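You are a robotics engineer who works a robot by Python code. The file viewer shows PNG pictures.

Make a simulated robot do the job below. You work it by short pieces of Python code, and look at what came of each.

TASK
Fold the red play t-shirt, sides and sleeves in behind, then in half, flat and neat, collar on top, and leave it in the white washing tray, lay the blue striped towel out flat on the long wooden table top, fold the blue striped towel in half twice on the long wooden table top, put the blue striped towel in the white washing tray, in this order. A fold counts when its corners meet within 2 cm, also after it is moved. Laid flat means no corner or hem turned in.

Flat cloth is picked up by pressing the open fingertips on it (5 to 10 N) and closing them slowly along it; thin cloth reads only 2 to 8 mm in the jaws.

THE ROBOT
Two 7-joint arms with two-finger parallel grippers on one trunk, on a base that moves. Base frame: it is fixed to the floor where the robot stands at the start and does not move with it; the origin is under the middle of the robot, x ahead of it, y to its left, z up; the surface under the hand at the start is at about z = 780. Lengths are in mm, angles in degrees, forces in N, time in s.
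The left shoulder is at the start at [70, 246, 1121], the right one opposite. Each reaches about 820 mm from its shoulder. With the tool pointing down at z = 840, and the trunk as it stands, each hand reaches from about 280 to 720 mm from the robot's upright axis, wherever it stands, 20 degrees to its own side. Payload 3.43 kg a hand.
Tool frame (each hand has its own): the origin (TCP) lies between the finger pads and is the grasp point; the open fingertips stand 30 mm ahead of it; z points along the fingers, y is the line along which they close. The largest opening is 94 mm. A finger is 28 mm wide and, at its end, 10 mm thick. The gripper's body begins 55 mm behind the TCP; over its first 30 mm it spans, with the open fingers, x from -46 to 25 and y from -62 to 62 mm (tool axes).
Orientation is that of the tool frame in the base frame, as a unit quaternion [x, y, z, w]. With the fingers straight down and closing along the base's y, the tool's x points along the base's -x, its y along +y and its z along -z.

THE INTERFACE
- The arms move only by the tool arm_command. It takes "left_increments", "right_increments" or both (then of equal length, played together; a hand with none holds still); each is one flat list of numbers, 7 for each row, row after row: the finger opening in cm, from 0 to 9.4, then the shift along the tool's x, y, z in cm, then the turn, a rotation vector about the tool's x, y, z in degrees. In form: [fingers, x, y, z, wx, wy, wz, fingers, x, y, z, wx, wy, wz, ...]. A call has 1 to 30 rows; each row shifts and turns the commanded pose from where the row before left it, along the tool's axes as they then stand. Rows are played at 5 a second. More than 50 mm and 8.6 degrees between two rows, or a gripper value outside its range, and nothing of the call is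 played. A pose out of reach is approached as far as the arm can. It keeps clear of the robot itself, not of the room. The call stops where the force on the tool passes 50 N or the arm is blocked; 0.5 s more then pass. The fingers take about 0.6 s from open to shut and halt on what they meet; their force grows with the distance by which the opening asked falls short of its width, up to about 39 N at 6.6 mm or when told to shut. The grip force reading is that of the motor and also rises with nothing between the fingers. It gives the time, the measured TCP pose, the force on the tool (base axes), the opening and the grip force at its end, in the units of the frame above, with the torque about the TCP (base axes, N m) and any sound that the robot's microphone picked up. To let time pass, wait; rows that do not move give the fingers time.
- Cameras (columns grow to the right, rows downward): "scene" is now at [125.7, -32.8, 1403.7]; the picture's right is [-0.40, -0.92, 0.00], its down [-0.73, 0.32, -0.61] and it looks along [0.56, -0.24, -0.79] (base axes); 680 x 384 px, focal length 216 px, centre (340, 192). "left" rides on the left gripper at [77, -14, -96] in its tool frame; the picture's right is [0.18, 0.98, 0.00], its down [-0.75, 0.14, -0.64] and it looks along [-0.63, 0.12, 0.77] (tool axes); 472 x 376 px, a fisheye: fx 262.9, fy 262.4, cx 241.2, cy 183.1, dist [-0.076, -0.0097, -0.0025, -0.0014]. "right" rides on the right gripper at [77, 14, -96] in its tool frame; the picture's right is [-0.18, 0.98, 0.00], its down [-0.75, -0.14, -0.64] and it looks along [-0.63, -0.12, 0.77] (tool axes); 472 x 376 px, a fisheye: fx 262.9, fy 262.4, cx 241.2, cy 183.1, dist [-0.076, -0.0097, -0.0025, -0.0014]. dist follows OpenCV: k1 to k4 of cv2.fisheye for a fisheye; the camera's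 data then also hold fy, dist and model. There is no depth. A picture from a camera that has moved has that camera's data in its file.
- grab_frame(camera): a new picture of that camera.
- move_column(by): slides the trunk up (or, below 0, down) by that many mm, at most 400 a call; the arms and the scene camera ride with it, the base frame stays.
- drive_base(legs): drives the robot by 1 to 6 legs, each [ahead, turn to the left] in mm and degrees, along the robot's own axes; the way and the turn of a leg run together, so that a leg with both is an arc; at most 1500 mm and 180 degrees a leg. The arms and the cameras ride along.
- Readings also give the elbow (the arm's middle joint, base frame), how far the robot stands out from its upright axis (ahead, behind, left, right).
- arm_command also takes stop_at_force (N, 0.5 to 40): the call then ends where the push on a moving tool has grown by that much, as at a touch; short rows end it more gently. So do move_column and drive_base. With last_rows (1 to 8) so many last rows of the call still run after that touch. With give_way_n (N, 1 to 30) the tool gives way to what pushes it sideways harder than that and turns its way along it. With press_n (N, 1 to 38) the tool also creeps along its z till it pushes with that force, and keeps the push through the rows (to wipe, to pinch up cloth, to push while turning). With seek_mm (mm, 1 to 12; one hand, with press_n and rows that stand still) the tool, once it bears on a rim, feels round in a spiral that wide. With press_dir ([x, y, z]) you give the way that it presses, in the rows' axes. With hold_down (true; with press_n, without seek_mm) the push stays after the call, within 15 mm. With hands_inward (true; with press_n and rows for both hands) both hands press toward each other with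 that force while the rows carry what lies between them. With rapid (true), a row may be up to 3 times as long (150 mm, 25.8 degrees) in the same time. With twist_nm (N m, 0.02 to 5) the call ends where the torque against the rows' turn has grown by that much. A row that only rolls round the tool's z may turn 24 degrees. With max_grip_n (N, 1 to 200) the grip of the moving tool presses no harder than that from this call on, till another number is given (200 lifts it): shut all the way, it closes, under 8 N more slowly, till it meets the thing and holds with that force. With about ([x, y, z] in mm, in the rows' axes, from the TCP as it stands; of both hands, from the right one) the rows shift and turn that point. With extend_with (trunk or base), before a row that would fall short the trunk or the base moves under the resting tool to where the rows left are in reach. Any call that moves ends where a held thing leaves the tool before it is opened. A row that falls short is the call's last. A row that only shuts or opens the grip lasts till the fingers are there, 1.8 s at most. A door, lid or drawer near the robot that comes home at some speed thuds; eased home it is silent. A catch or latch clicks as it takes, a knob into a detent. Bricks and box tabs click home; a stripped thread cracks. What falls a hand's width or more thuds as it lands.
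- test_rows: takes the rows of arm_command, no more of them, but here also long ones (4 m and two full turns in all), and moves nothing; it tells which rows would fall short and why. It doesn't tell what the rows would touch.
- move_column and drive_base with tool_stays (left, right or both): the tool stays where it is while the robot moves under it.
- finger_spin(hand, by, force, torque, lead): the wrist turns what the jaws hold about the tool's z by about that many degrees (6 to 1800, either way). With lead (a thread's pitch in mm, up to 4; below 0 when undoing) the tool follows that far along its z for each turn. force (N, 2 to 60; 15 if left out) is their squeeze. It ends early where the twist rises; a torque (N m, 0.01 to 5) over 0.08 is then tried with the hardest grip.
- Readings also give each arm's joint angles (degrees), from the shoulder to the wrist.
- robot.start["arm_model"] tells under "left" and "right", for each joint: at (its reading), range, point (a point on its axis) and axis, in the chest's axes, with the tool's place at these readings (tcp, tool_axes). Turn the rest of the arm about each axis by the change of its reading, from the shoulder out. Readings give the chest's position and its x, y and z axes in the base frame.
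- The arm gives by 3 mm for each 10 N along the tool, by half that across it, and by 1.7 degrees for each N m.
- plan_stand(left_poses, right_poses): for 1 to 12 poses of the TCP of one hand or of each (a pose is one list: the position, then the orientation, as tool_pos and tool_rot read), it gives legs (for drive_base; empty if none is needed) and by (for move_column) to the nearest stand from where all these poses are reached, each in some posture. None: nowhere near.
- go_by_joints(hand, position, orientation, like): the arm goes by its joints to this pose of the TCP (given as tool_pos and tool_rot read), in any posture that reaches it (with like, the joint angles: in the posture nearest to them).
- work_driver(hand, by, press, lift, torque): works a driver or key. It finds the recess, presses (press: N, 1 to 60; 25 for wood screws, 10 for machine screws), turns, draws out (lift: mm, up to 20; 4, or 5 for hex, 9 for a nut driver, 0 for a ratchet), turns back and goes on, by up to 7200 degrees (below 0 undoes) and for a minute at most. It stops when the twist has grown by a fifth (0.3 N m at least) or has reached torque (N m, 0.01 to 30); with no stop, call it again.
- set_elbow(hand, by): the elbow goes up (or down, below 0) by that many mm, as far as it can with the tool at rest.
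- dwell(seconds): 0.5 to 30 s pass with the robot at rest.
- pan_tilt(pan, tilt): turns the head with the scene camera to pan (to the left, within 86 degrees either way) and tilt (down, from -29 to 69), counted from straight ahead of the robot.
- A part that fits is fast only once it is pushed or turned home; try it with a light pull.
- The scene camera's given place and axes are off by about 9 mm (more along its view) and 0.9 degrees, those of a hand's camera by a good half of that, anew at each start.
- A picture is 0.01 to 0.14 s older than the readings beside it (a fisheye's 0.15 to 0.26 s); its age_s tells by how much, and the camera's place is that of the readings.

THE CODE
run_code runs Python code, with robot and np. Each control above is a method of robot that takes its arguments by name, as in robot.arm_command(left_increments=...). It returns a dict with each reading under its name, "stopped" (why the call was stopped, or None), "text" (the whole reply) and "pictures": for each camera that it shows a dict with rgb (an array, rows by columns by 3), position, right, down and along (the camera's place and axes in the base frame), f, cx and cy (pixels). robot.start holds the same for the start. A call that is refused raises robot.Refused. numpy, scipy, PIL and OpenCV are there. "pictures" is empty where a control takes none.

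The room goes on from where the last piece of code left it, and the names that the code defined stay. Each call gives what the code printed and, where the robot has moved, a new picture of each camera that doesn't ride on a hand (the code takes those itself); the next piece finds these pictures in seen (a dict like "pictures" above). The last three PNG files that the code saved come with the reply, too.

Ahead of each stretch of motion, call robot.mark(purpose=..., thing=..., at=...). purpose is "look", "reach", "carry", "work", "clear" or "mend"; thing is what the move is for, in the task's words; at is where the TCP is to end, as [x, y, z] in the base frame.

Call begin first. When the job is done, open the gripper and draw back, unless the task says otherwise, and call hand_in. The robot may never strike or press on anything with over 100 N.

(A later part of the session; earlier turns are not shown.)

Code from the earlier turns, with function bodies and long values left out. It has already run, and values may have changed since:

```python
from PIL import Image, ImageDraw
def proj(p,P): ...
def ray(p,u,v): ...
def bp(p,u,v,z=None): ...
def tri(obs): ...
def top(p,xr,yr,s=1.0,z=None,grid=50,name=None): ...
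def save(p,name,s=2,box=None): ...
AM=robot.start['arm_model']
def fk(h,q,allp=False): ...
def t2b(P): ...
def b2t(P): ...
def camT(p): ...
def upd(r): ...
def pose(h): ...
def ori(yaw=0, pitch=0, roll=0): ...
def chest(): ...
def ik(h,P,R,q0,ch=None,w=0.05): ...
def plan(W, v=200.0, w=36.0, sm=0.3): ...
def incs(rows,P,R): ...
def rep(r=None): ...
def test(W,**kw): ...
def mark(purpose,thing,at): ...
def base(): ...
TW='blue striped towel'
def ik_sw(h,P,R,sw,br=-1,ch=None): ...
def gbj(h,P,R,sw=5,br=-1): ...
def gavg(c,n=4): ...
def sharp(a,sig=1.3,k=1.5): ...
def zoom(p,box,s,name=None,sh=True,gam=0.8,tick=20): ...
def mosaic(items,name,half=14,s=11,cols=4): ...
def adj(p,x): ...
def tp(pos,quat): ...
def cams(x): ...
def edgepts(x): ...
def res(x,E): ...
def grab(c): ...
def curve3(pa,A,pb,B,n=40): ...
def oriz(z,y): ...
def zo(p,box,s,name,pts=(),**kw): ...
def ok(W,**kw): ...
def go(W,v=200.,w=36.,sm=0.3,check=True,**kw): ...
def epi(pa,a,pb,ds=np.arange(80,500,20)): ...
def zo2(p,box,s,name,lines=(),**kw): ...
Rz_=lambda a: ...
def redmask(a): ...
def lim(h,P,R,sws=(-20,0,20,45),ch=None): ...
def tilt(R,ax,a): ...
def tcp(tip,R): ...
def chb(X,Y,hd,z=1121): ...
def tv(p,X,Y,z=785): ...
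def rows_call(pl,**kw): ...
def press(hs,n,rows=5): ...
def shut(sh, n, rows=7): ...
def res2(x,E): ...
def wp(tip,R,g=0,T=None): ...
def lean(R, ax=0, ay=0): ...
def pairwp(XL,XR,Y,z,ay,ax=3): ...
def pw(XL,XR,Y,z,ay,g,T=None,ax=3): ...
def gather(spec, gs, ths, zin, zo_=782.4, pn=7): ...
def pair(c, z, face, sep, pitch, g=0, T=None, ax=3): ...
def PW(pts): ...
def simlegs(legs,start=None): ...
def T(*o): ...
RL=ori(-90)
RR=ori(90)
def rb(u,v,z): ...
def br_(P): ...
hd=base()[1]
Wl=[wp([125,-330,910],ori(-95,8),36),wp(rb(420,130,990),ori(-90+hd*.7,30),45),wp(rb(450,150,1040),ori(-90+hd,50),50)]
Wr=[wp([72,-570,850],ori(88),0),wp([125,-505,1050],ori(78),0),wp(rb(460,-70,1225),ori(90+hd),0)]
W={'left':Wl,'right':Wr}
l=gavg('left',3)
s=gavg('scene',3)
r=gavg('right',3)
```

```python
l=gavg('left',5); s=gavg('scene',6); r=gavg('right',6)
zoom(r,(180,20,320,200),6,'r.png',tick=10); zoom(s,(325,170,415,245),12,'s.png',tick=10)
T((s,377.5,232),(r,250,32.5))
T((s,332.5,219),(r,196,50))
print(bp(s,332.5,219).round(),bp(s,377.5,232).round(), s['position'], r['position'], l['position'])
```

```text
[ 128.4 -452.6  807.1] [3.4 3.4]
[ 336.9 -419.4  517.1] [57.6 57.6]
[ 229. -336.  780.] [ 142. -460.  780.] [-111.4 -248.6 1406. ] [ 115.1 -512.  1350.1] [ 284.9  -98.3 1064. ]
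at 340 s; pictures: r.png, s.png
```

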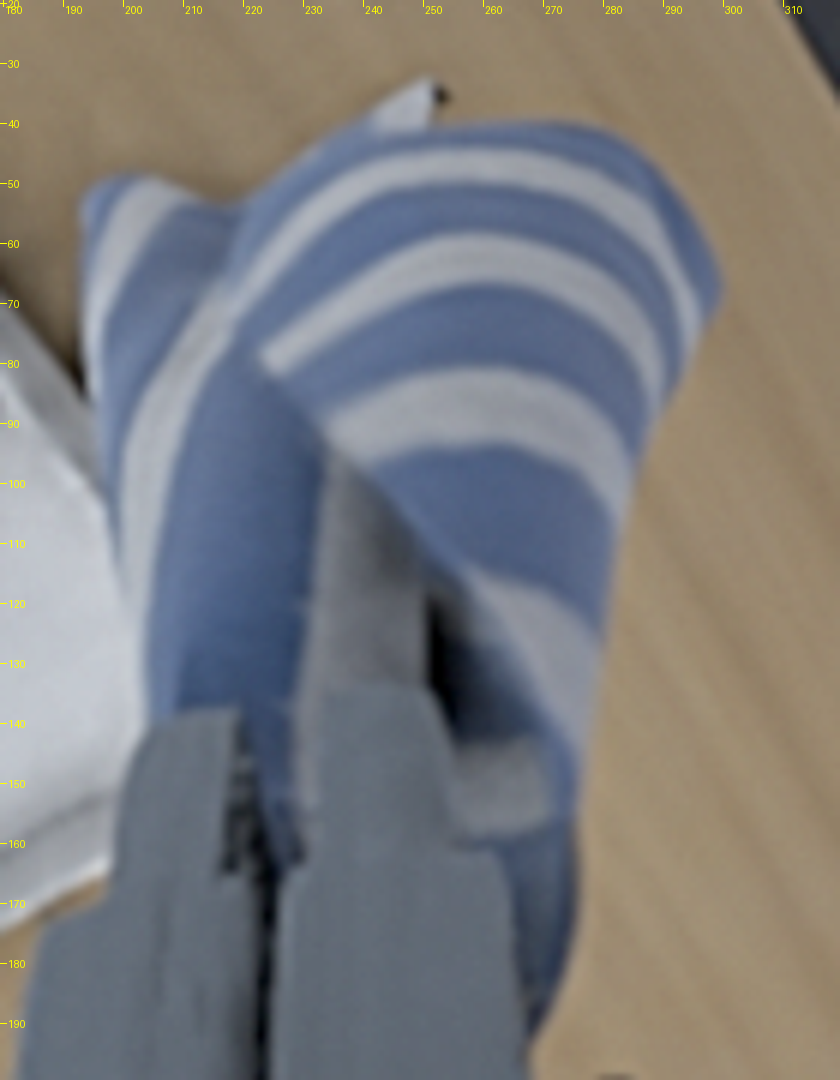

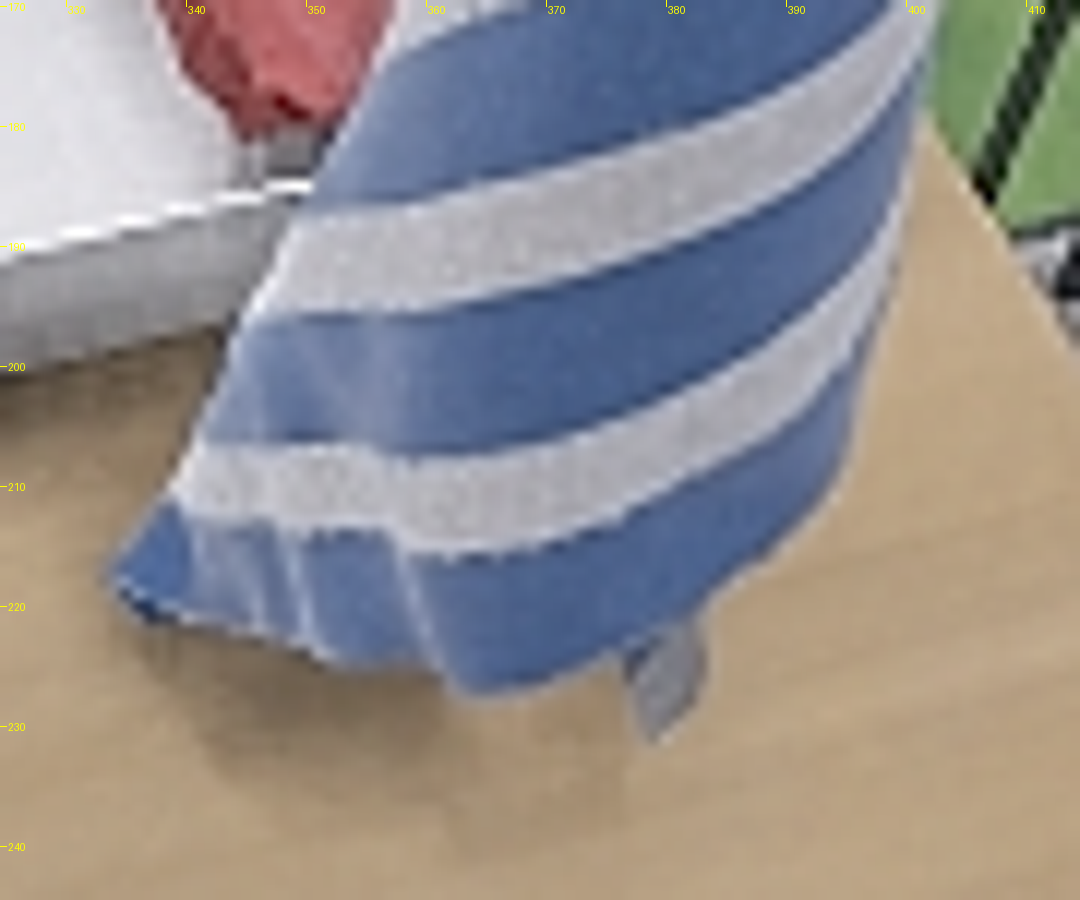

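```python
for (u,v,z) in [(260,116,1125),(235,95,1080),(224,79,1035),(218,72,990),(215,66,950),(250,41,930),(299,68,900)]:
    P=bp(r,u,v,z); print(P.round(),br_(P).round())
print(br_(pose('right')[0]))
for yaw in (90,130,170,200):
  for z,pit in ((1290,0),(1290,20)):
    R=Rz_(hd)@lean(ori(yaw),pit,pit*.5); lim('right',tcp(rb(460,-70,z),R),R,sws=(0,20,45))
print(AM['right']['range'])
```

```text
[ 154. -414. 1125.] [ 439.  -45. 1125.]
[ 172. -431. 1080.] [ 462.  -54. 1080.]
[ 181. -444. 1035.] [ 475.  -62. 1035.]
[ 191. -447.  990.] [486. -61. 990.]
[ 198. -451.  950.] [493. -63. 950.]
[ 131. -455.  930.] [433. -91. 930.]
[  84. -364.  900.] [355. -26. 900.]
[ 459.3  -69.2 1254.9]
right [164.0, -445.0, 1320.0] sw0: e3 m-15(j6) el[-89, -571, 1324] | sw20: e0 m-8(j6) el[-92, -566, 1330] | sw45: e0 m18(j6) el[-123, -538, 1362]
right [153.0, -446.0, 1318.0] sw0: e0 m24(j6) el[-106, -637, 1287] | sw20: e0 m28(j1) el[-153, -627, 1330] | sw45: e0 m10(j1) el[-203, -585, 1375]
right [164.0, -445.0, 1320.0] sw0: e3 m-15(j6) el[-89, -571, 1324] | sw20: e0 m-8(j6) el[-92, -566, 1330] | sw45: e0 m18(j6) el[-123, -538, 1362]
right [153.0, -446.0, 1318.0] sw0: e0 m24(j6) el[-106, -637, 1287] | sw20: e0 m28(j1) el[-153, -627, 1330] | sw45: e0 m10(j1) el[-203, -585, 1375]
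right [164.0, -445.0, 1320.0] sw0: e3 m-15(j6) el[-89, -571, 1324] | sw20: e0 m-8(j6) el[-92, -566, 1330] | sw45: e0 m18(j6) el[-123, -538, 1362]
right [153.0, -446.0, 1318.0] sw0: e0 m24(j6) el[-106, -637, 1287] | sw20: e0 m28(j1) el[-153, -627, 1330] | sw45: e0 m10(j1) el[-203, -585, 1375]
right [164.0, -445.0, 1320.0] sw0: e3 m-15(j6) el[-89, -571, 1324] | sw20: e0 m-8(j6) el[-92, -566, 1330] | sw45: e0 m18(j6) el[-123, -538, 1362]
right [153.0, -446.0, 1318.0] sw0: e0 m24(j6) el[-106, -637, 1287] | sw20: e0 m28(j1) el[-153, -627, 1330] | sw45: e0 m10(j1) el[-203, -585, 1375]
[[-66.0, 170.0], [-23.0, 147.0], [-147.0, 147.0], [2.0, 144.0], [-164.0, 164.0], [-164.0, 164.0], [-172.0, 172.0]]
at 340 s; pictures: none, as the robot has not moved
```

```python
hd=base()[1]
def RB(yaw,ax=0,ay=0): return Rz_(base()[1])@lean(ori(yaw),ax,ay)
for yaw,ax,ay in [(-80,0,55),(-80,20,55),(-90,10,65),(-70,10,50)]:
    R=RB(yaw,ax,ay); print(yaw,ax,ay); lim('right',tcp(rb(450,-60,1340),R),R,sws=(-20,0,20,45))
Wr=[wp(rb(455,-65,1285),RB(35,8,15),0),wp(rb(450,-60,1325),RB(-25,10,35),0),wp(rb(450,-60,1340),RB(-80,10,55),0)]
Wl=[wp(rb(450,175,1000),RB(-90,0,-58),50),wp(rb(450,190,960),RB(-90,0,-64),50),wp(rb(450,190,940),RB(-90,0,-68),50)]
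lim('left',*Wl[-1][:2])
test({'left':Wl,'right':Wr},v=200,w=40)
```

```text
-80 0 55
right [149.0, -455.0, 1357.0] sw-20: e0 m-4(j7) el[-130, -691, 1230] | sw0: e0 m10(j7) el[-172, -686, 1275] | sw20: e0 m20(j1) el[-206, -660, 1321] | sw45: e0 m4(j1) el[-232, -605, 1369]
-80 20 55
right [140.0, -450.0, 1356.0] sw-20: e0 m-3(j7) el[-156, -709, 1218] | sw0: e0 m1(j7) el[-212, -703, 1267] | sw20: e0 m10(j1) el[-258, -672, 1316] | sw45: e1 m0(j1) el[-278, -645, 1342]
-90 10 65
right [144.0, -455.0, 1352.0] sw-20: e0 m-6(j7) el[-166, -718, 1203] | sw0: e0 m6(j7) el[-216, -710, 1256] | sw20: e0 m12(j1) el[-254, -678, 1309] | sw45: e1 m0(j1) el[-272, -642, 1345]
-70 10 50
right [145.0, -451.0, 1359.0] sw-20: e0 m-1(j7) el[-136, -692, 1235] | sw0: e0 m14(j7) el[-184, -687, 1280] | sw20: e0 m16(j1) el[-225, -660, 1325] | sw45: e0 m0(j1) el[-254, -609, 1369]
left [265.0, -176.0, 951.0] sw-20: e1 m0(j3) el[93, 221, 1034] | sw0: e0 m33(j3) el[103, 226, 1079] | sw20: e0 m37(j4) el[121, 211, 1157] | sw45: e0 m30(j1) el[140, 157, 1239]
every row is in reach
at 344 s; pictures: scene
```

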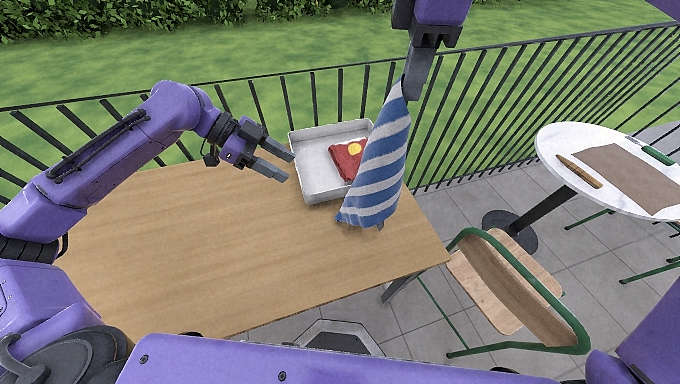

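```python
print(base(), br_(pose('right')[0]).round(), br_(pose('left')[0]).round())
Wr=[wp(rb(455,-65,1285),RB(35,8,15),0),wp(rb(450,-60,1325),RB(-25,5,35),0),wp(rb(445,-60,1340),RB(-78,3,55),0)]
Wl=[wp(rb(450,175,1000),RB(-90,0,-58),50),wp(rb(450,190,960),RB(-90,0,-64),50),wp(rb(450,190,940),RB(-90,0,-68),50)]
mark('carry',TW,Wr[-1][0])
go({'left':Wl,'right':Wr},v=200,w=40)
l=grab('left'); s=grab('scene')
zoom(l,(0,0,472,376),2,'l.png'); zoom(s,(240,0,480,300),3.4,'s.png')
```

```text
(array([-234. , -204.7]), -22.500000000000004) [ 459.  -69. 1255.] [ 452.  174. 1058.]
left [ 265.  -175.4  950.9] z [-0.35, -0.86, -0.38] y [0.92, -0.38, 0.0] open 50.7 grip 0.1 F [ 0.2 -0.   2.4] q [48, 78, 120, 108, -13, -71, -67] el [ 100.9  225.6 1073. ]
right [ 143.7 -453.4 1357. ] z [0.36, 0.74, -0.57] y [0.93, -0.3, 0.2] open 6.3 grip 17.6 F [ 0.9 -0.5 -0.2] q [160, 39, 52, 85, 25, -85, 140] el [-232.2 -644.8 1340. ]
at 352 s; pictures: scene, l.png, s.png
```

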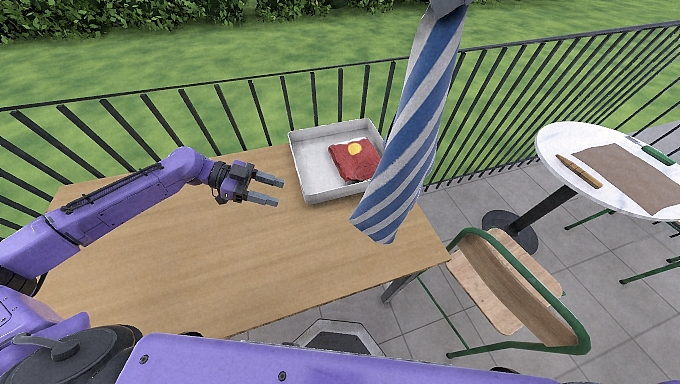

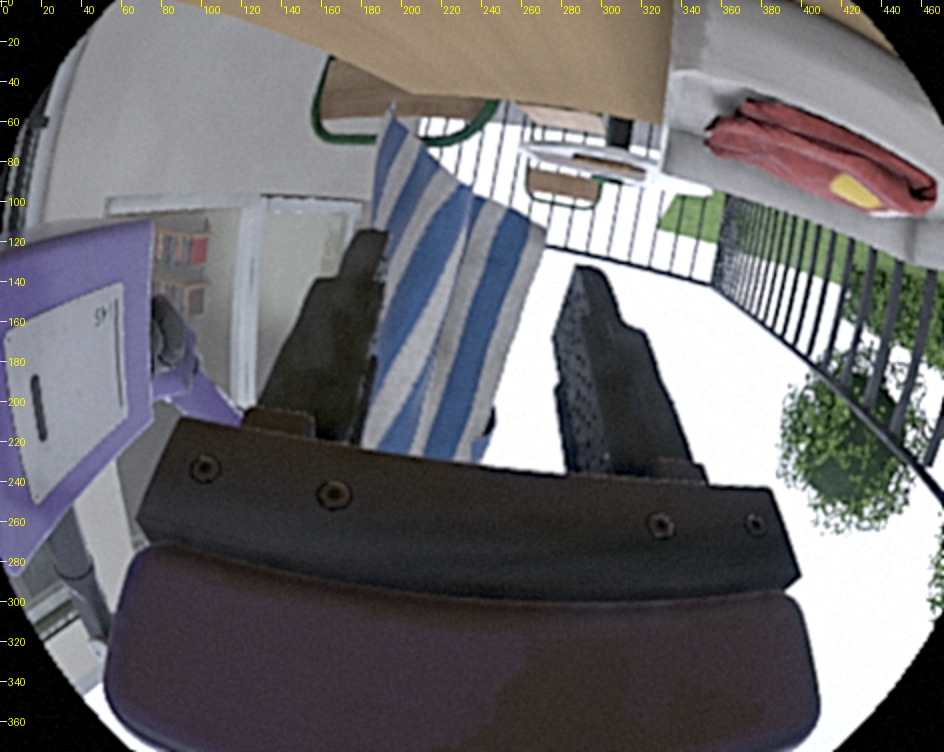

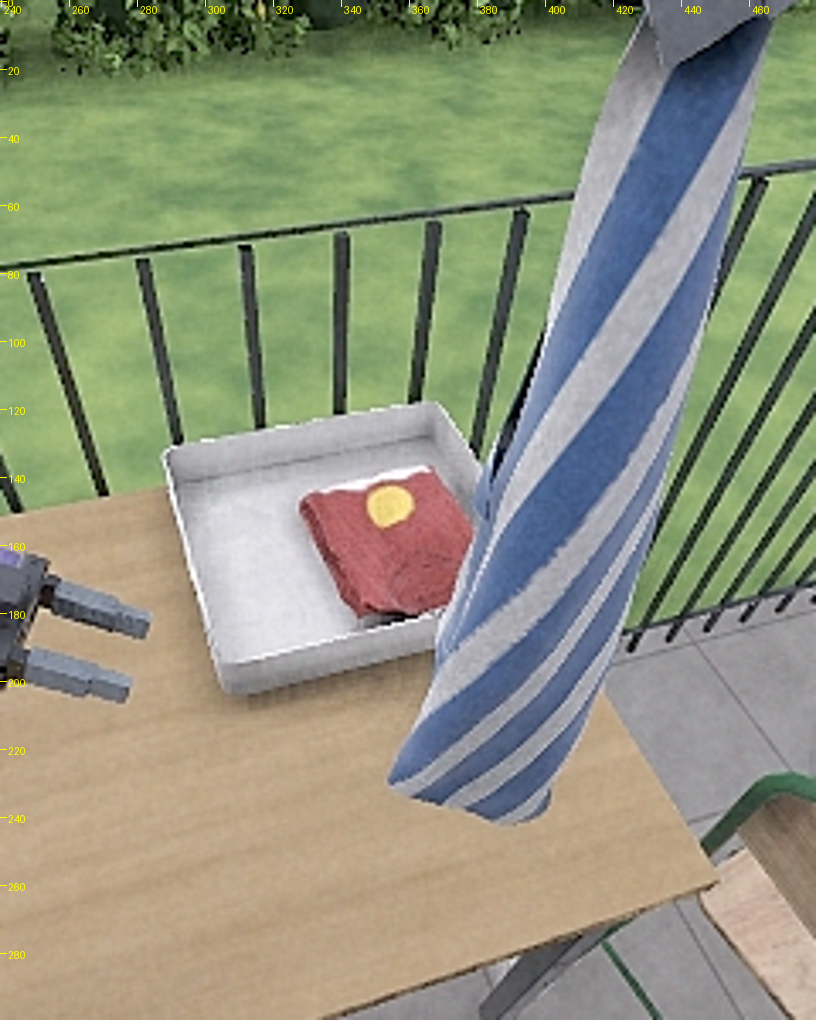

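```python
print(simlegs([[0,51.5],[85,0]]))
mark('carry',TW,[258,0,1357])
r=upd(robot.drive_base(legs=[[0,51.5],[85,0]])); rep(r); print(base(),r['stopped'])
ims=[]
for i in range(3):
    l=grab('left'); s=grab('scene'); ims.append((l,s))
    if i<2: 
        import time; time.sleep(0.3)
Image.fromarray(np.hstack([np.array(zoom(p[0],(130,20,340,240),2)) for p in ims])).save('l.png')
Image.fromarray(np.hstack([np.array(zoom(p[1],(310,0,480,270),2.6)) for p in ims])).save('s.png')
```

```text
[(-234, -205, 29.0), (-160, -164, 29.0)]
left [123.1 250.7 950.9] z [0.46, -0.8, -0.38] y [0.87, 0.5, 0.0] open 50.7 grip 0.1 F [-0.4 -0.3  1.7] q [48, 78, 120, 108, -13, -71, -67] el [-295.5  365.8 1074. ]
right [ 269.   -14.5 1357. ] z [-0.36, 0.74, -0.57] y [0.81, 0.55, 0.2] open 6.3 grip 17.9 F [0.7 1.3 0.8] q [160, 38, 52, 85, 25, -85, 140] el [ 190.5 -430.1 1340. ]
(array([-156.9, -159.1]), 29.7) None
at 361 s; pictures: scene, l.png, s.png
```

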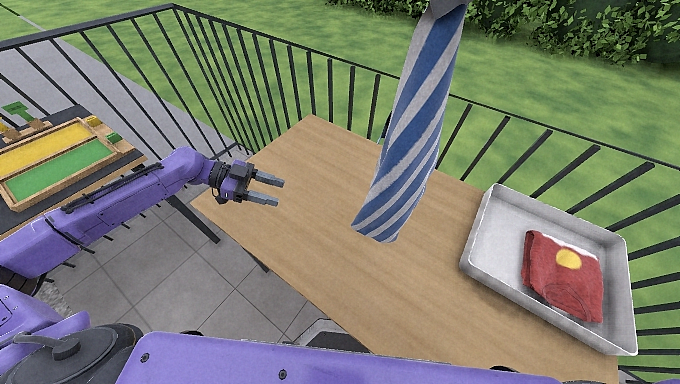

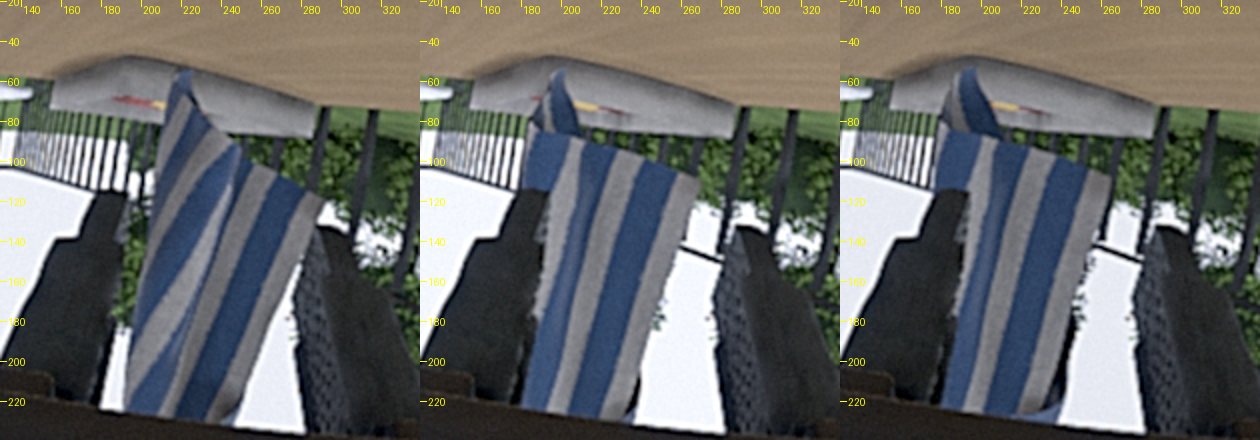

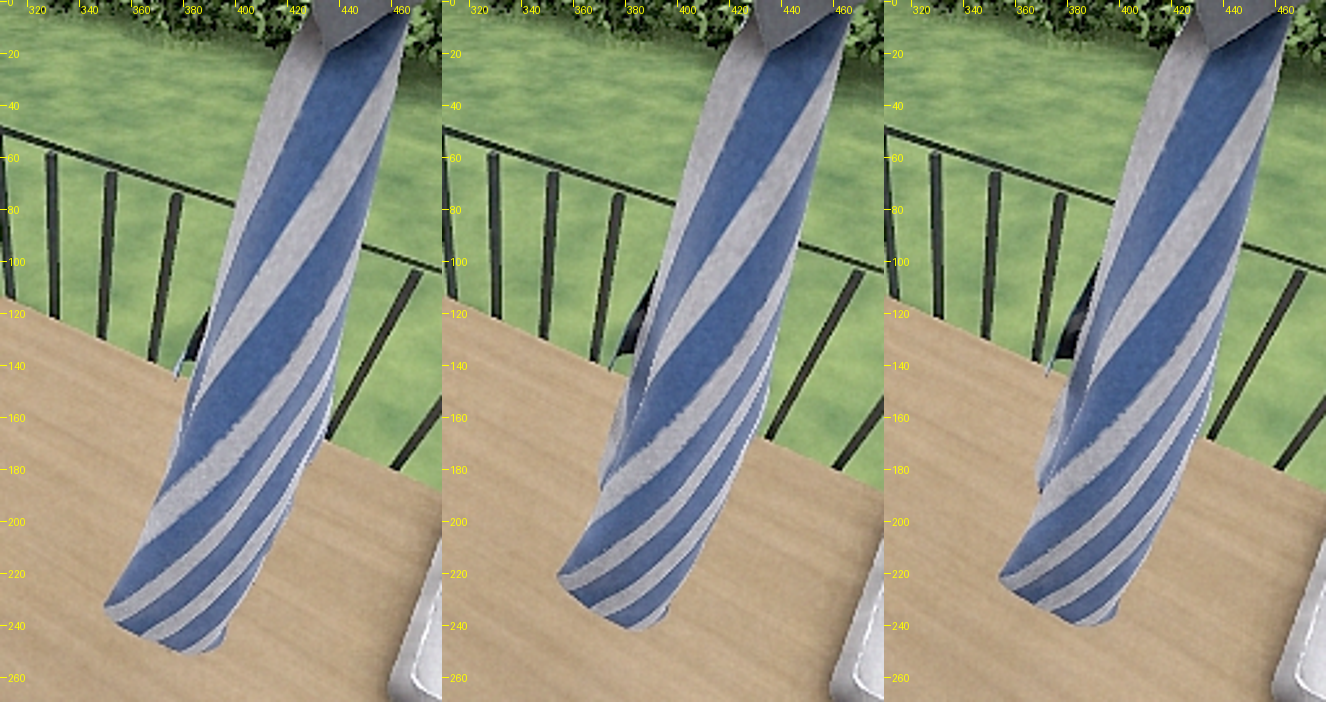

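```python
l=gavg('left',3); s=gavg('scene',3); r=gavg('right',2)
zoom(l,(150,40,310,240),5,'l.png',tick=10,gam=0.6); zoom(s,(335,90,455,255),6,'s.png',tick=10); zoom(r,(0,0,472,376),2,'r.png')
```

```text
at 368 s; pictures: l.png, s.png, r.png
```

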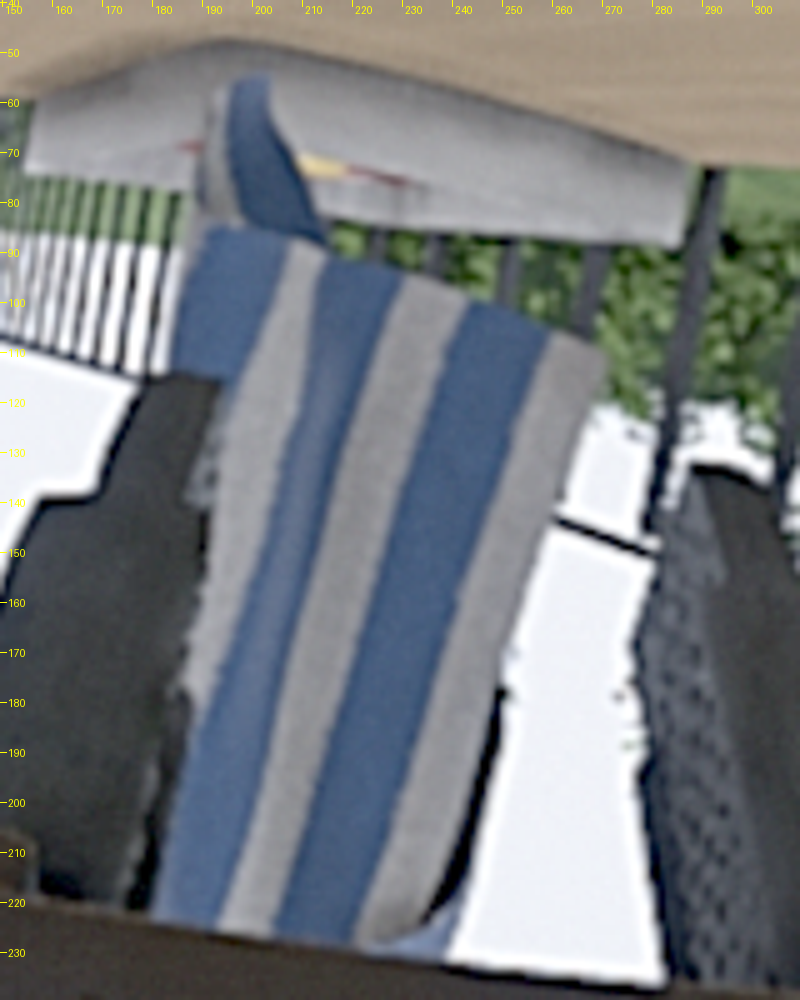

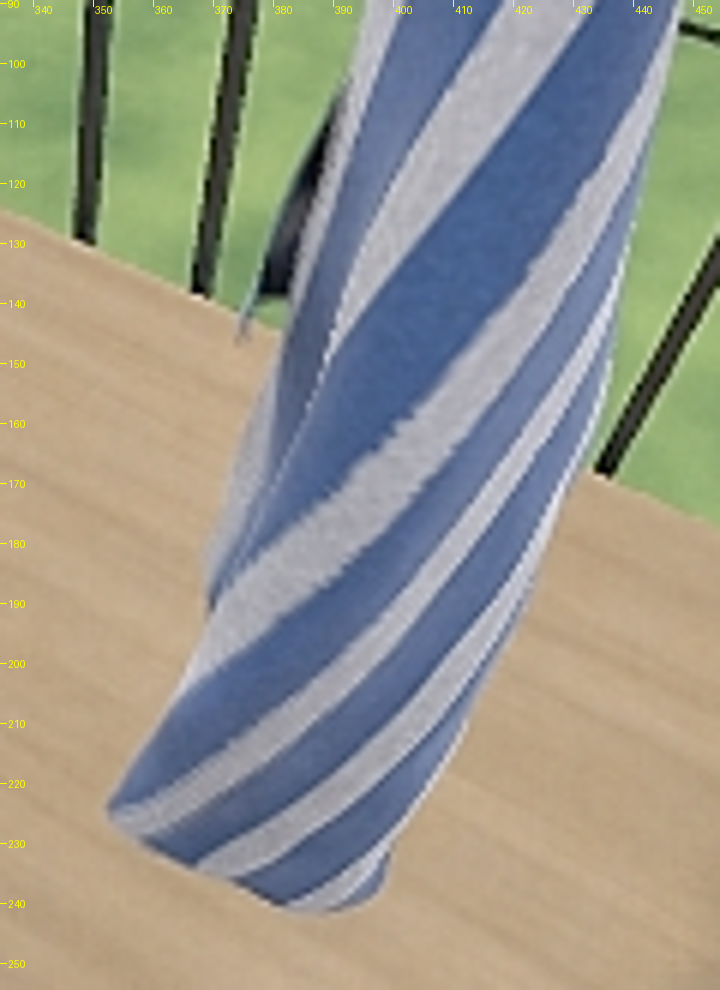

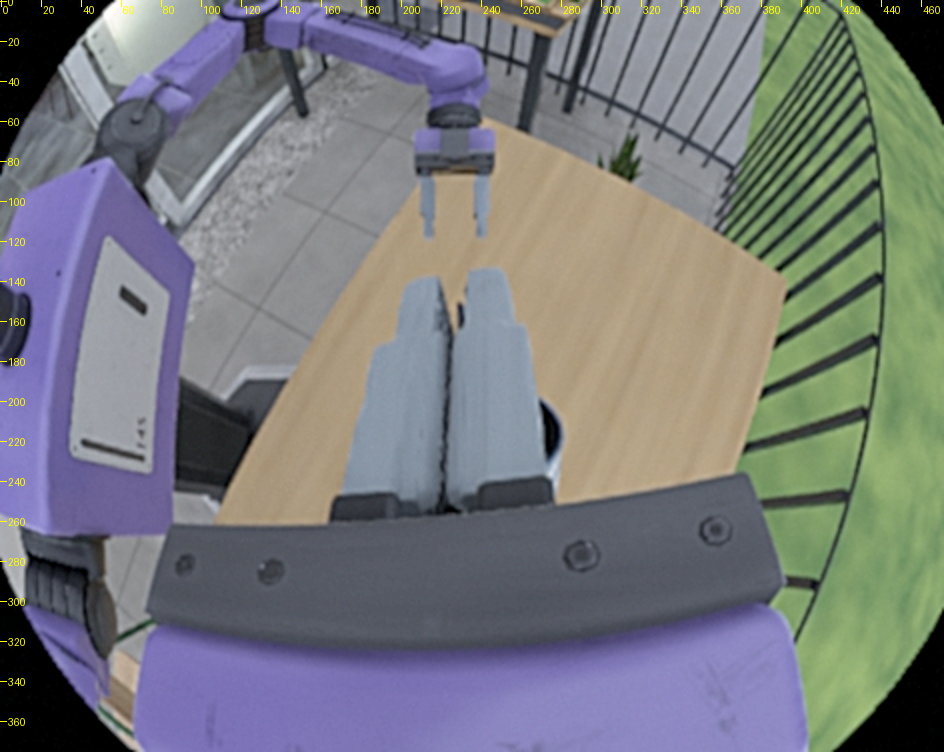

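```python
def TB(*o):
    X,e=tri(list(o)); print(br_(X).round(1),np.round(e,1)); return X
print('B'); 
for sv in [(369,178),(368.5,182),(368.5,186)]: TB((s,*sv),(l,270,109))
print('stripe1 inner'); TB((s,369,190),(l,259,105))
print('bulge'); TB((s,352.5,224),(l,189,84))
print('C'); TB((s,374.5,146),(l,222,228))
print('D'); TB((s,398,236),(l,202,55))
print('edge up'); 
for lv in [(260,143),(250,178)]:
    d=ray(l,*lv); o=np.array(l['position'])
    for t in (280,300,320,340): P=o+d*t; print(lv,br_(P).round(),proj(s,P).round(1))
print(br_(np.array(s['position'])).round(),br_(np.array(l['position'])).round())
```

```text
B
[518.4 -47.2 927.8] [13.9 13.9]
[513.8 -46.  924.1] [8.3 8.3]
[509.3 -46.1 920.5] [2.6 2.6]
stripe1 inner
[494.  -47.9 918.9] [4.5 4.5]
bulge
[391.5  -7.7 904.4] [3.2 3.2]
C
[ 465.4  -35.5 1112.9] [1.8 1.8]
D
[ 393.5 -137.6  843.2] [8.6 8.6]
edge up
(260, 143) [482.  64. 957.] [328.6 183.3]
(260, 143) [485.  44. 960.] [336.  182.2]
(260, 143) [489.  25. 962.] [343.5 181.1]
(260, 143) [493.   5. 965.] [351. 180.]
(250, 178) [477.  71. 995.] [325.1 175.1]
(250, 178) [ 480.   52. 1000.] [332.7 173.2]
(250, 178) [ 484.   33. 1006.] [340.4 171.4]
(250, 178) [ 487.   14. 1011.] [348.2 169.5]
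[ 127.    5. 1406.] [431. 337. 919.]
at 368 s; pictures: none, as the robot has not moved
```

```python
l0=l; s0=s
def RBo(yaw,pitch=0,roll=0): return Rz_(base()[1])@ori(yaw,pitch,roll)
Rg=RBo(-142,58); tipg=rb(492,-54,926)
pre=tipg-60*Rg[:,2]
lim('left',tcp(pre,Rg),Rg); lim('left',tcp(tipg,Rg),Rg)
W={'left':[wp(rb(510,90,955),RBo(-118,62),60),wp(pre,Rg,60)]}
mark('reach',TW,tcp(tipg,Rg))
go(W,v=170)
l=gavg('left',2); s=gavg('scene',2)
zo(l,(120,20,360,240),4.2,'l.png',[rb(506,-46,918)],tick=10,gam=0.6); zoom(s,(300,90,455,255),6,'s.png',tick=10)
```

```text
left [326.0, 108.0, 974.0] sw-20: e7 m-4(j6) el[57, 167, 1099] | sw0: e6 m-4(j6) el[57, 167, 1099] | sw20: e6 m-4(j6) el[57, 166, 1099] | sw45: e6 m-6(j5) el[57, 166, 1100]
left [307.0, 61.0, 942.0] sw-20: e0 m25(j2) el[33, 214, 1058] | sw0: e0 m26(j2) el[35, 220, 1084] | sw20: e0 m25(j2) el[39, 216, 1110] | sw45: e0 m20(j2) el[46, 199, 1138]
TEST: left hand would fall short: row 10 (row 10: the arm is stretched; short by 8.0 mm and 2.0 degrees; no clear posture reaches the last pose from here; it does with the base 100.0 mm ahead and 0.0 to the left; it does with the tool turned by [9.0, -22.0, 18.0] degrees about the base axes; with extend_with the robot looks for a place from which the rows are in reach)
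Traceback (most recent call last):
  File "code116", line 8, in <module>
    go(W,v=170)
    ~~^^^^^^^^^
  File "code15", line 19, in go
    if check and not ok(W,v=v,w=w,sm=sm): raise RuntimeError('not reachable')
                                          ^^^^^^^^^^^^^^^^^^^^^^^^^^^^^^^^^^^
RuntimeError: not reachable
at 369 s; pictures: scene
```

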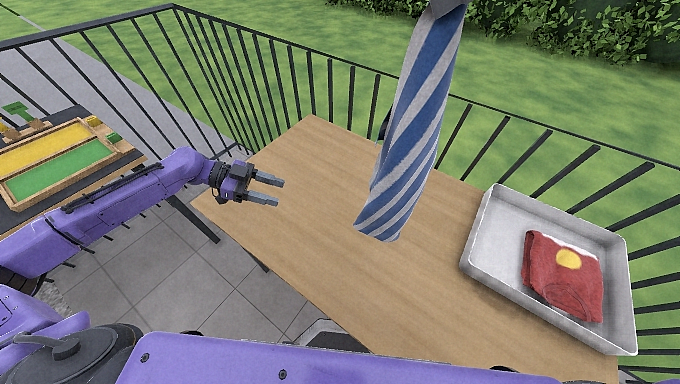

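```python
Rp=RBo(-130,58); pre=rb(526,-6,950)
lim('left',tcp(pre,Rp),Rp)
W={'left':[wp(rb(500,90,948),RBo(-112,62),60),wp(pre,Rp,60)]}
mark('reach',TW,tcp(tipg,Rg))
go(W,v=170)
l=gavg('left',2); s=gavg('scene',2)
zo(l,(120,20,360,240),4.2,'l.png',[rb(506,-46,918)],tick=10,gam=0.6); zoom(s,(300,90,455,255),6,'s.png',tick=10)
```

```text
left [307.0, 121.0, 966.0] sw-20: e0 m37(j2) el[1, 266, 1061] | sw0: e0 m38(j2) el[2, 272, 1096] | sw20: e0 m37(j2) el[7, 268, 1130] | sw45: e0 m31(j2) el[18, 246, 1167]
left [307.2 121.  966.4] z [-0.15, -0.83, -0.53] y [0.98, -0.18, 0.0] open 60.0 grip 0.1 F [-1.1 -0.9  0.6] q [78, 15, 105, 49, -8, -120, -52] el [   0.2  268.1 1068. ]
right [ 268.4  -15.  1357.3] z [-0.36, 0.74, -0.57] y [0.81, 0.55, 0.2] open 6.3 grip 17.3 F [0.5 1.2 0.8] q [160, 38, 52, 85, 25, -85, 140] el [ 190.2 -429.2 1340.1]
at 376 s; pictures: scene, l.png, s.png
```

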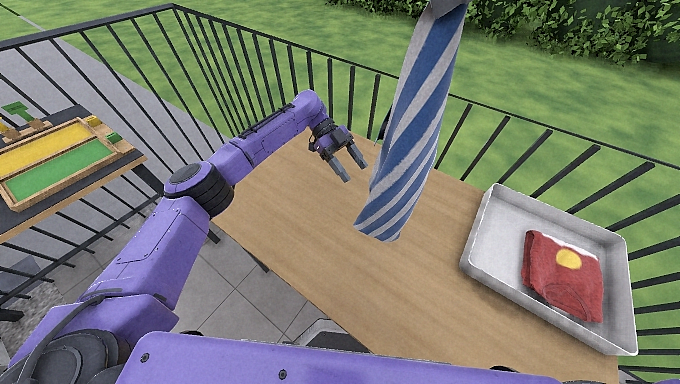

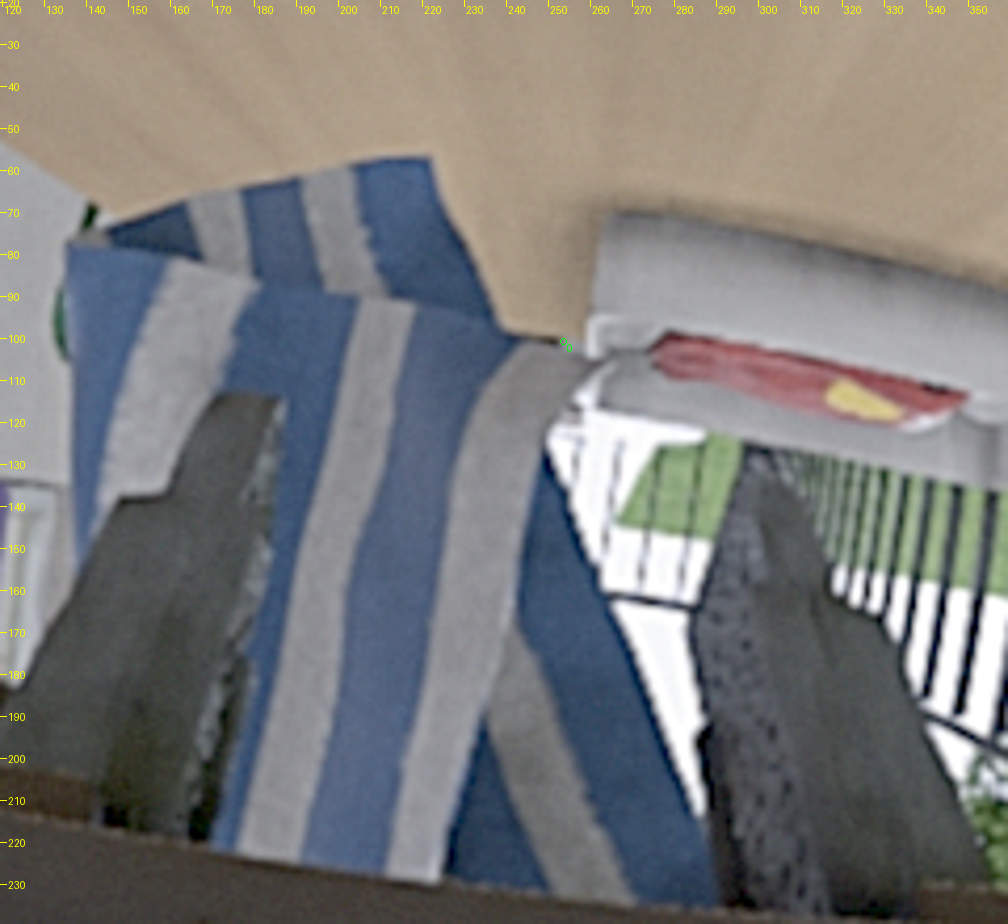

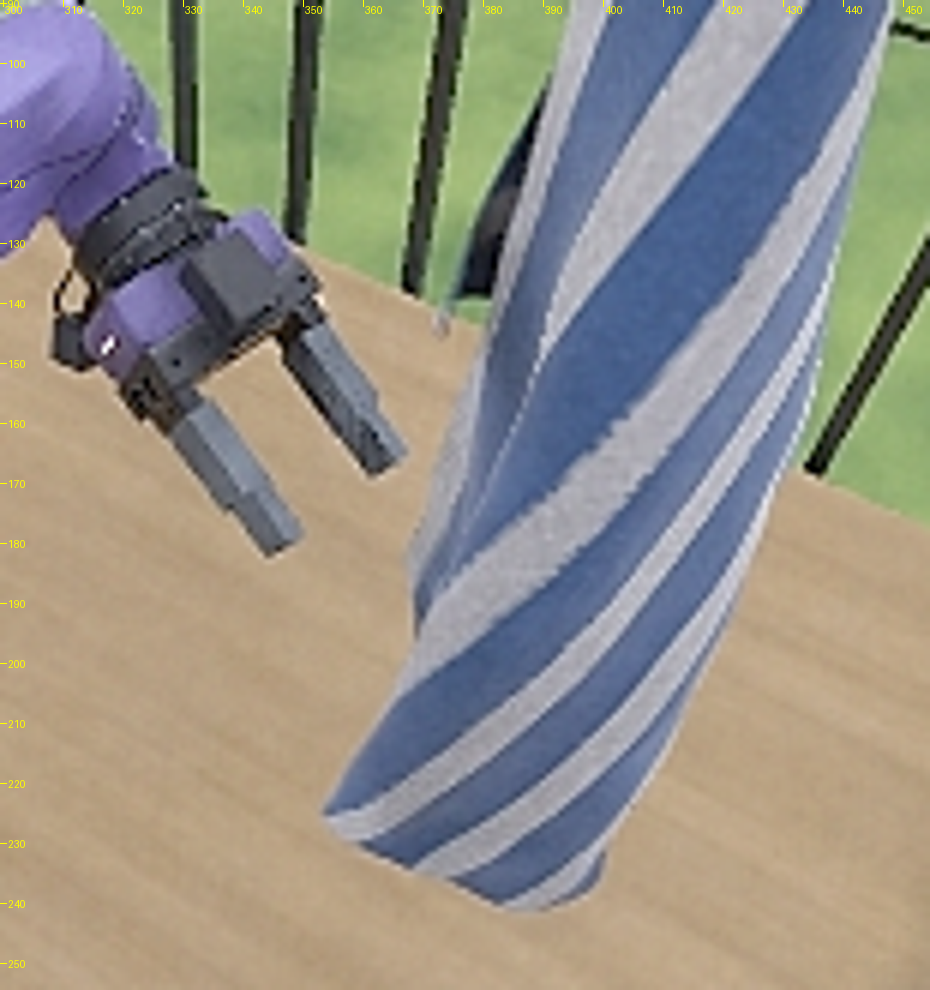

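```python
for a,b in [((270,109),(263,105)),((259,105),(244,100)),((243,99),(219,92)),((231,94),(205,89)),((215,89),(182,86)),((207,87),(160,81))]:
    TB((l0,*a),(l,*b))
TB((s,367.5,183),(l,263,105))
print('C',); TB((s,373,145.5),(l0,222,228))
print('D'); TB((l0,203,55),(l,222,57))
for yaw in (-135,-142,-150):
    R=RBo(yaw,58); lim('left',tcp(rb(495,-53,928),R),R)
```

```text
[509.  -55.2 918.9] [0.1 0.1]
[491.3 -54.4 915.9] [0.3 0.3]
[466.1 -51.7 910.5] [1.1 1.1]
[447.4 -53.6 906.4] [0.7 0.7]
[422.8 -47.  903.4] [0.1 0.1]
[411.9 -27.4 902.6] [0.5 0.5]
[518.9 -41.5 923. ] [1.9 1.9]
C
[ 465.8  -32.9 1112.3] [0.9 0.9]
D
[ 388.6 -134.6  837.6] [1.7 1.7]
left [306.0, 65.0, 944.0] sw-20: e0 m32(j2) el[14, 243, 1050] | sw0: e0 m33(j2) el[17, 250, 1085] | sw20: e0 m31(j2) el[22, 245, 1121] | sw45: e0 m25(j2) el[33, 222, 1158]
left [309.0, 64.0, 944.0] sw-20: e0 m24(j2) el[35, 210, 1061] | sw0: e0 m25(j2) el[37, 215, 1085] | sw20: e0 m24(j2) el[41, 211, 1109] | sw45: e0 m19(j2) el[47, 196, 1135]
left [312.0, 62.0, 944.0] sw-20: e4 m-12(j6) el[61, 141, 1085] | sw0: e4 m-12(j6) el[61, 141, 1085] | sw20: e4 m-12(j6) el[61, 141, 1085] | sw45: e4 m3(j2) el[61, 140, 1085]
at 376 s; pictures: none, as the robot has not moved
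```

```python
Rg=RBo(-142,58); tipg=rb(488,-60,925)
mark('reach',TW,tcp(tipg,Rg))
go({'left':[wp(rb(510,-38,936),RBo(-137,58),58),wp(tipg,Rg,54,0.5)]},v=90)
l=grab('left'); zoom(l,(150,50,330,240),4,'l.png',tick=10,gam=0.6)
shut({'left':[0,0,0]},0,4)
l=grab('left'); s=grab('scene')
zoom(l,(150,50,330,240),4,'r.png',tick=10,gam=0.6); zoom(s,(320,110,440,255),6,'s.png',tick=10)
```

```text
left [305.7  53.7 941.1] z [-0.32, -0.79, -0.53] y [0.93, -0.38, 0.0] open 54.0 grip 0.1 F [-0.9 -1.   0.4] q [77, 3, 104, 41, -6, -128, -54] el [  31.5  216.1 1061. ]
right [ 268.3  -15.2 1357.3] z [-0.36, 0.74, -0.57] y [0.81, 0.55, 0.2] open 6.3 grip 18.0 F [0.5 0.8 0.2] q [160, 39, 52, 85, 25, -85, 140] el [ 190.5 -430.1 1341. ]
left [305.9  53.6 940.9] z [-0.32, -0.79, -0.53] y [0.93, -0.38, -0.0] open 6.3 grip 39.5 F [-0.5 -1.3  0.6] q [77, 3, 104, 41, -6, -127, -54] el [  31.5  216.1 1061. ]
right [ 268.4  -15.2 1357.3] z [-0.36, 0.74, -0.57] y [0.81, 0.55, 0.2] open 6.3 grip 17.6 F [0.5 0.4 0. ] q [160, 39, 52, 85, 25, -85, 140] el [ 190.5 -430.1 1341. ]
at 384 s; pictures: scene, l.png, r.png, s.png
```

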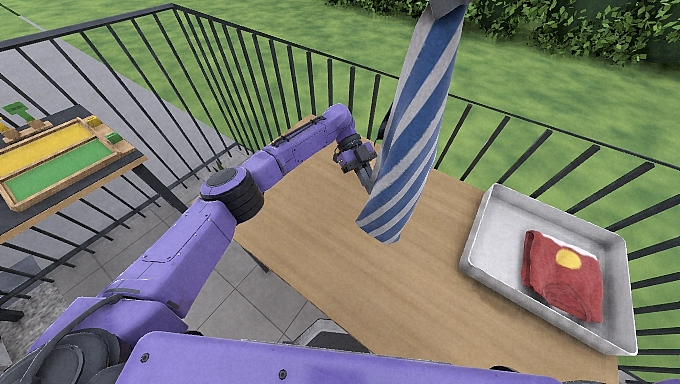

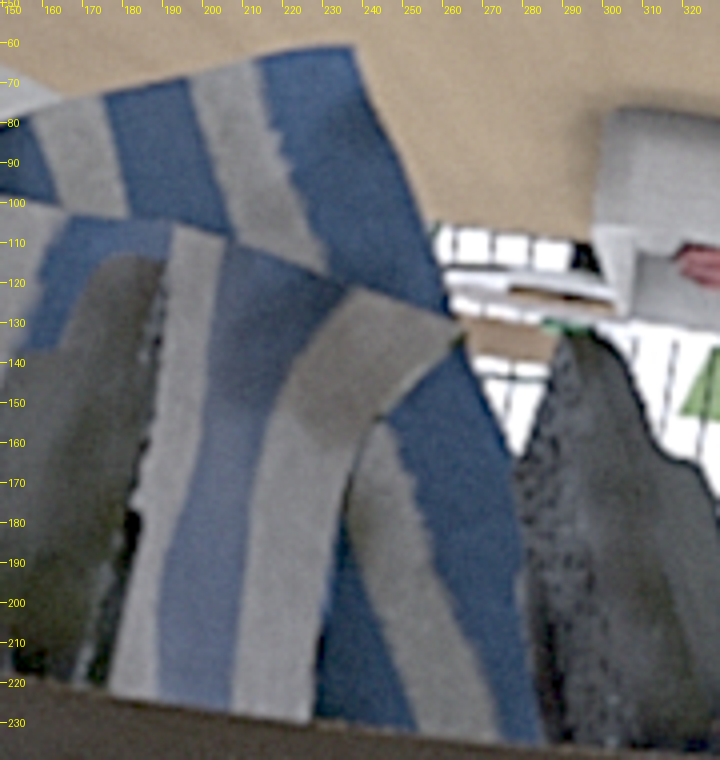

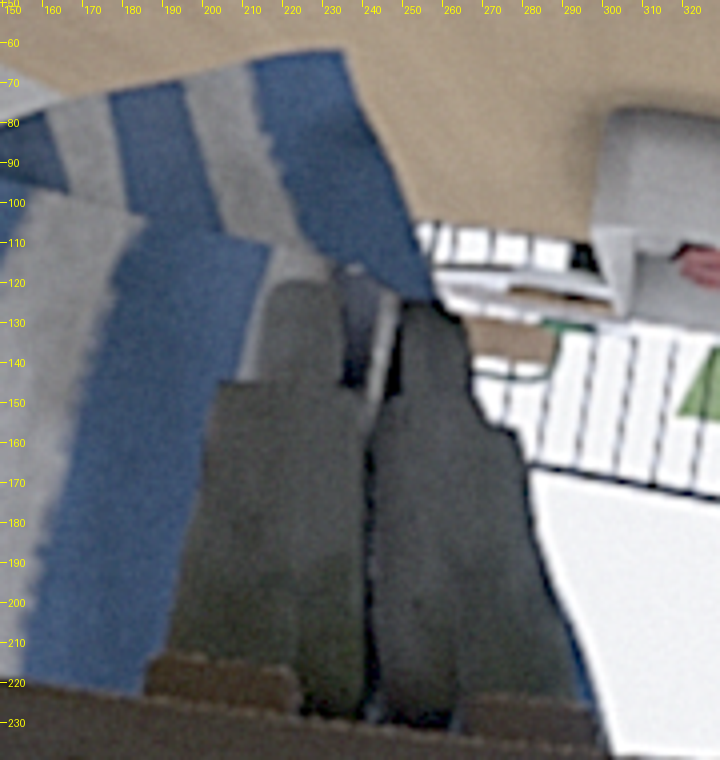

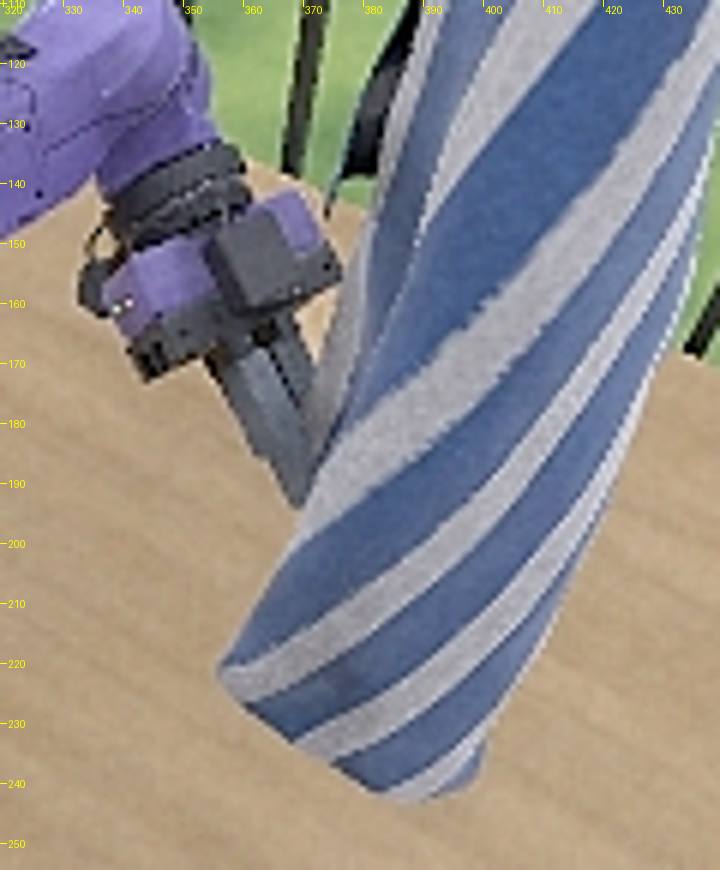

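```python
def two(c,th,sep):
    d=np.array([0,np.sin(np.radians(th)),-np.cos(np.radians(th))])*sep/2; c=np.array(c,float)
    return rb(*(c+d)),rb(*(c-d))
a1,b1=two((485,-35,1138),30,398); a2,b2=two((550,-10,1130),62,395); a3,b3=two((640,0,1100),90,405)
a1=a1+Rz_(base()[1])@np.array([15,0,0]); b1=b1-Rz_(base()[1])@np.array([15,0,0])
W={'left':[wp(a1,RBo(-112,36),0),wp(a2,RB(-93,10,-8),0),wp(a3,RB(-90,22,8),0)],
   'right':[wp(b1,RB(-78,8,58),0),wp(b2,RB(-75,14,58),0),wp(b3,RB(-68,20,55),0)]}
for h in W:
    for p in W[h]: lim(h,p[0],p[1],sws=(0,20))
mark('work',TW,W['left'][-1][0])
go(W,v=170,w=36)
l=grab('left'); s=grab('scene'); r=grab('right')
zoom(l,(0,0,472,376),2,'l.png',gam=0.7); zoom(r,(0,0,472,376),2,'r.png',gam=0.7); zoom(s,(220,30,480,250),4,'s.png',tick=10)
```

```text
left [243.0, 162.0, 990.0] sw0: e0 m55(j4) el[-98, 351, 1131] | sw20: e0 m55(j4) el[-97, 339, 1198]
left [233.0, 257.0, 1067.0] sw0: e0 m50(j4) el[-123, 355, 1178] | sw20: e0 m45(j1) el[-136, 336, 1246]
left [291.0, 325.0, 1128.0] sw0: e0 m47(j6) el[-74, 325, 1202] | sw20: e0 m47(j1) el[-89, 308, 1256]
right [327.0, -67.0, 1326.0] sw0: e0 m23(j7) el[244, -472, 1255] | sw20: e0 m9(j1) el[200, -474, 1308]
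right [418.0, -72.0, 1238.0] sw0: e0 m41(j7) el[261, -476, 1216] | sw20: e0 m20(j1) el[231, -472, 1275]
right [502.0, -43.0, 1116.0] sw0: e0 m62(j3) el[290, -444, 1165] | sw20: e0 m44(j1) el[277, -437, 1222]
left [ 292.1  322.8 1128.7] z [0.26, 0.3, -0.92] y [0.83, 0.41, 0.37] open 6.3 grip 38.9 F [ 2.9 -5.3 -1.5] q [108, 32, 93, 76, -60, -117, -11] el [ -73.1  323.4 1204. ]
right [ 500.4  -40.8 1115.9] z [-0.09, 0.84, -0.54] y [0.78, 0.39, 0.49] open 6.0 grip 16.6 F [-1.9  6.3  1.2] q [128, 50, 48, 78, 4, -61, 92] el [ 274.3 -432.8 1232. ]
at 392 s; pictures: scene, l.png, r.png, s.png
```

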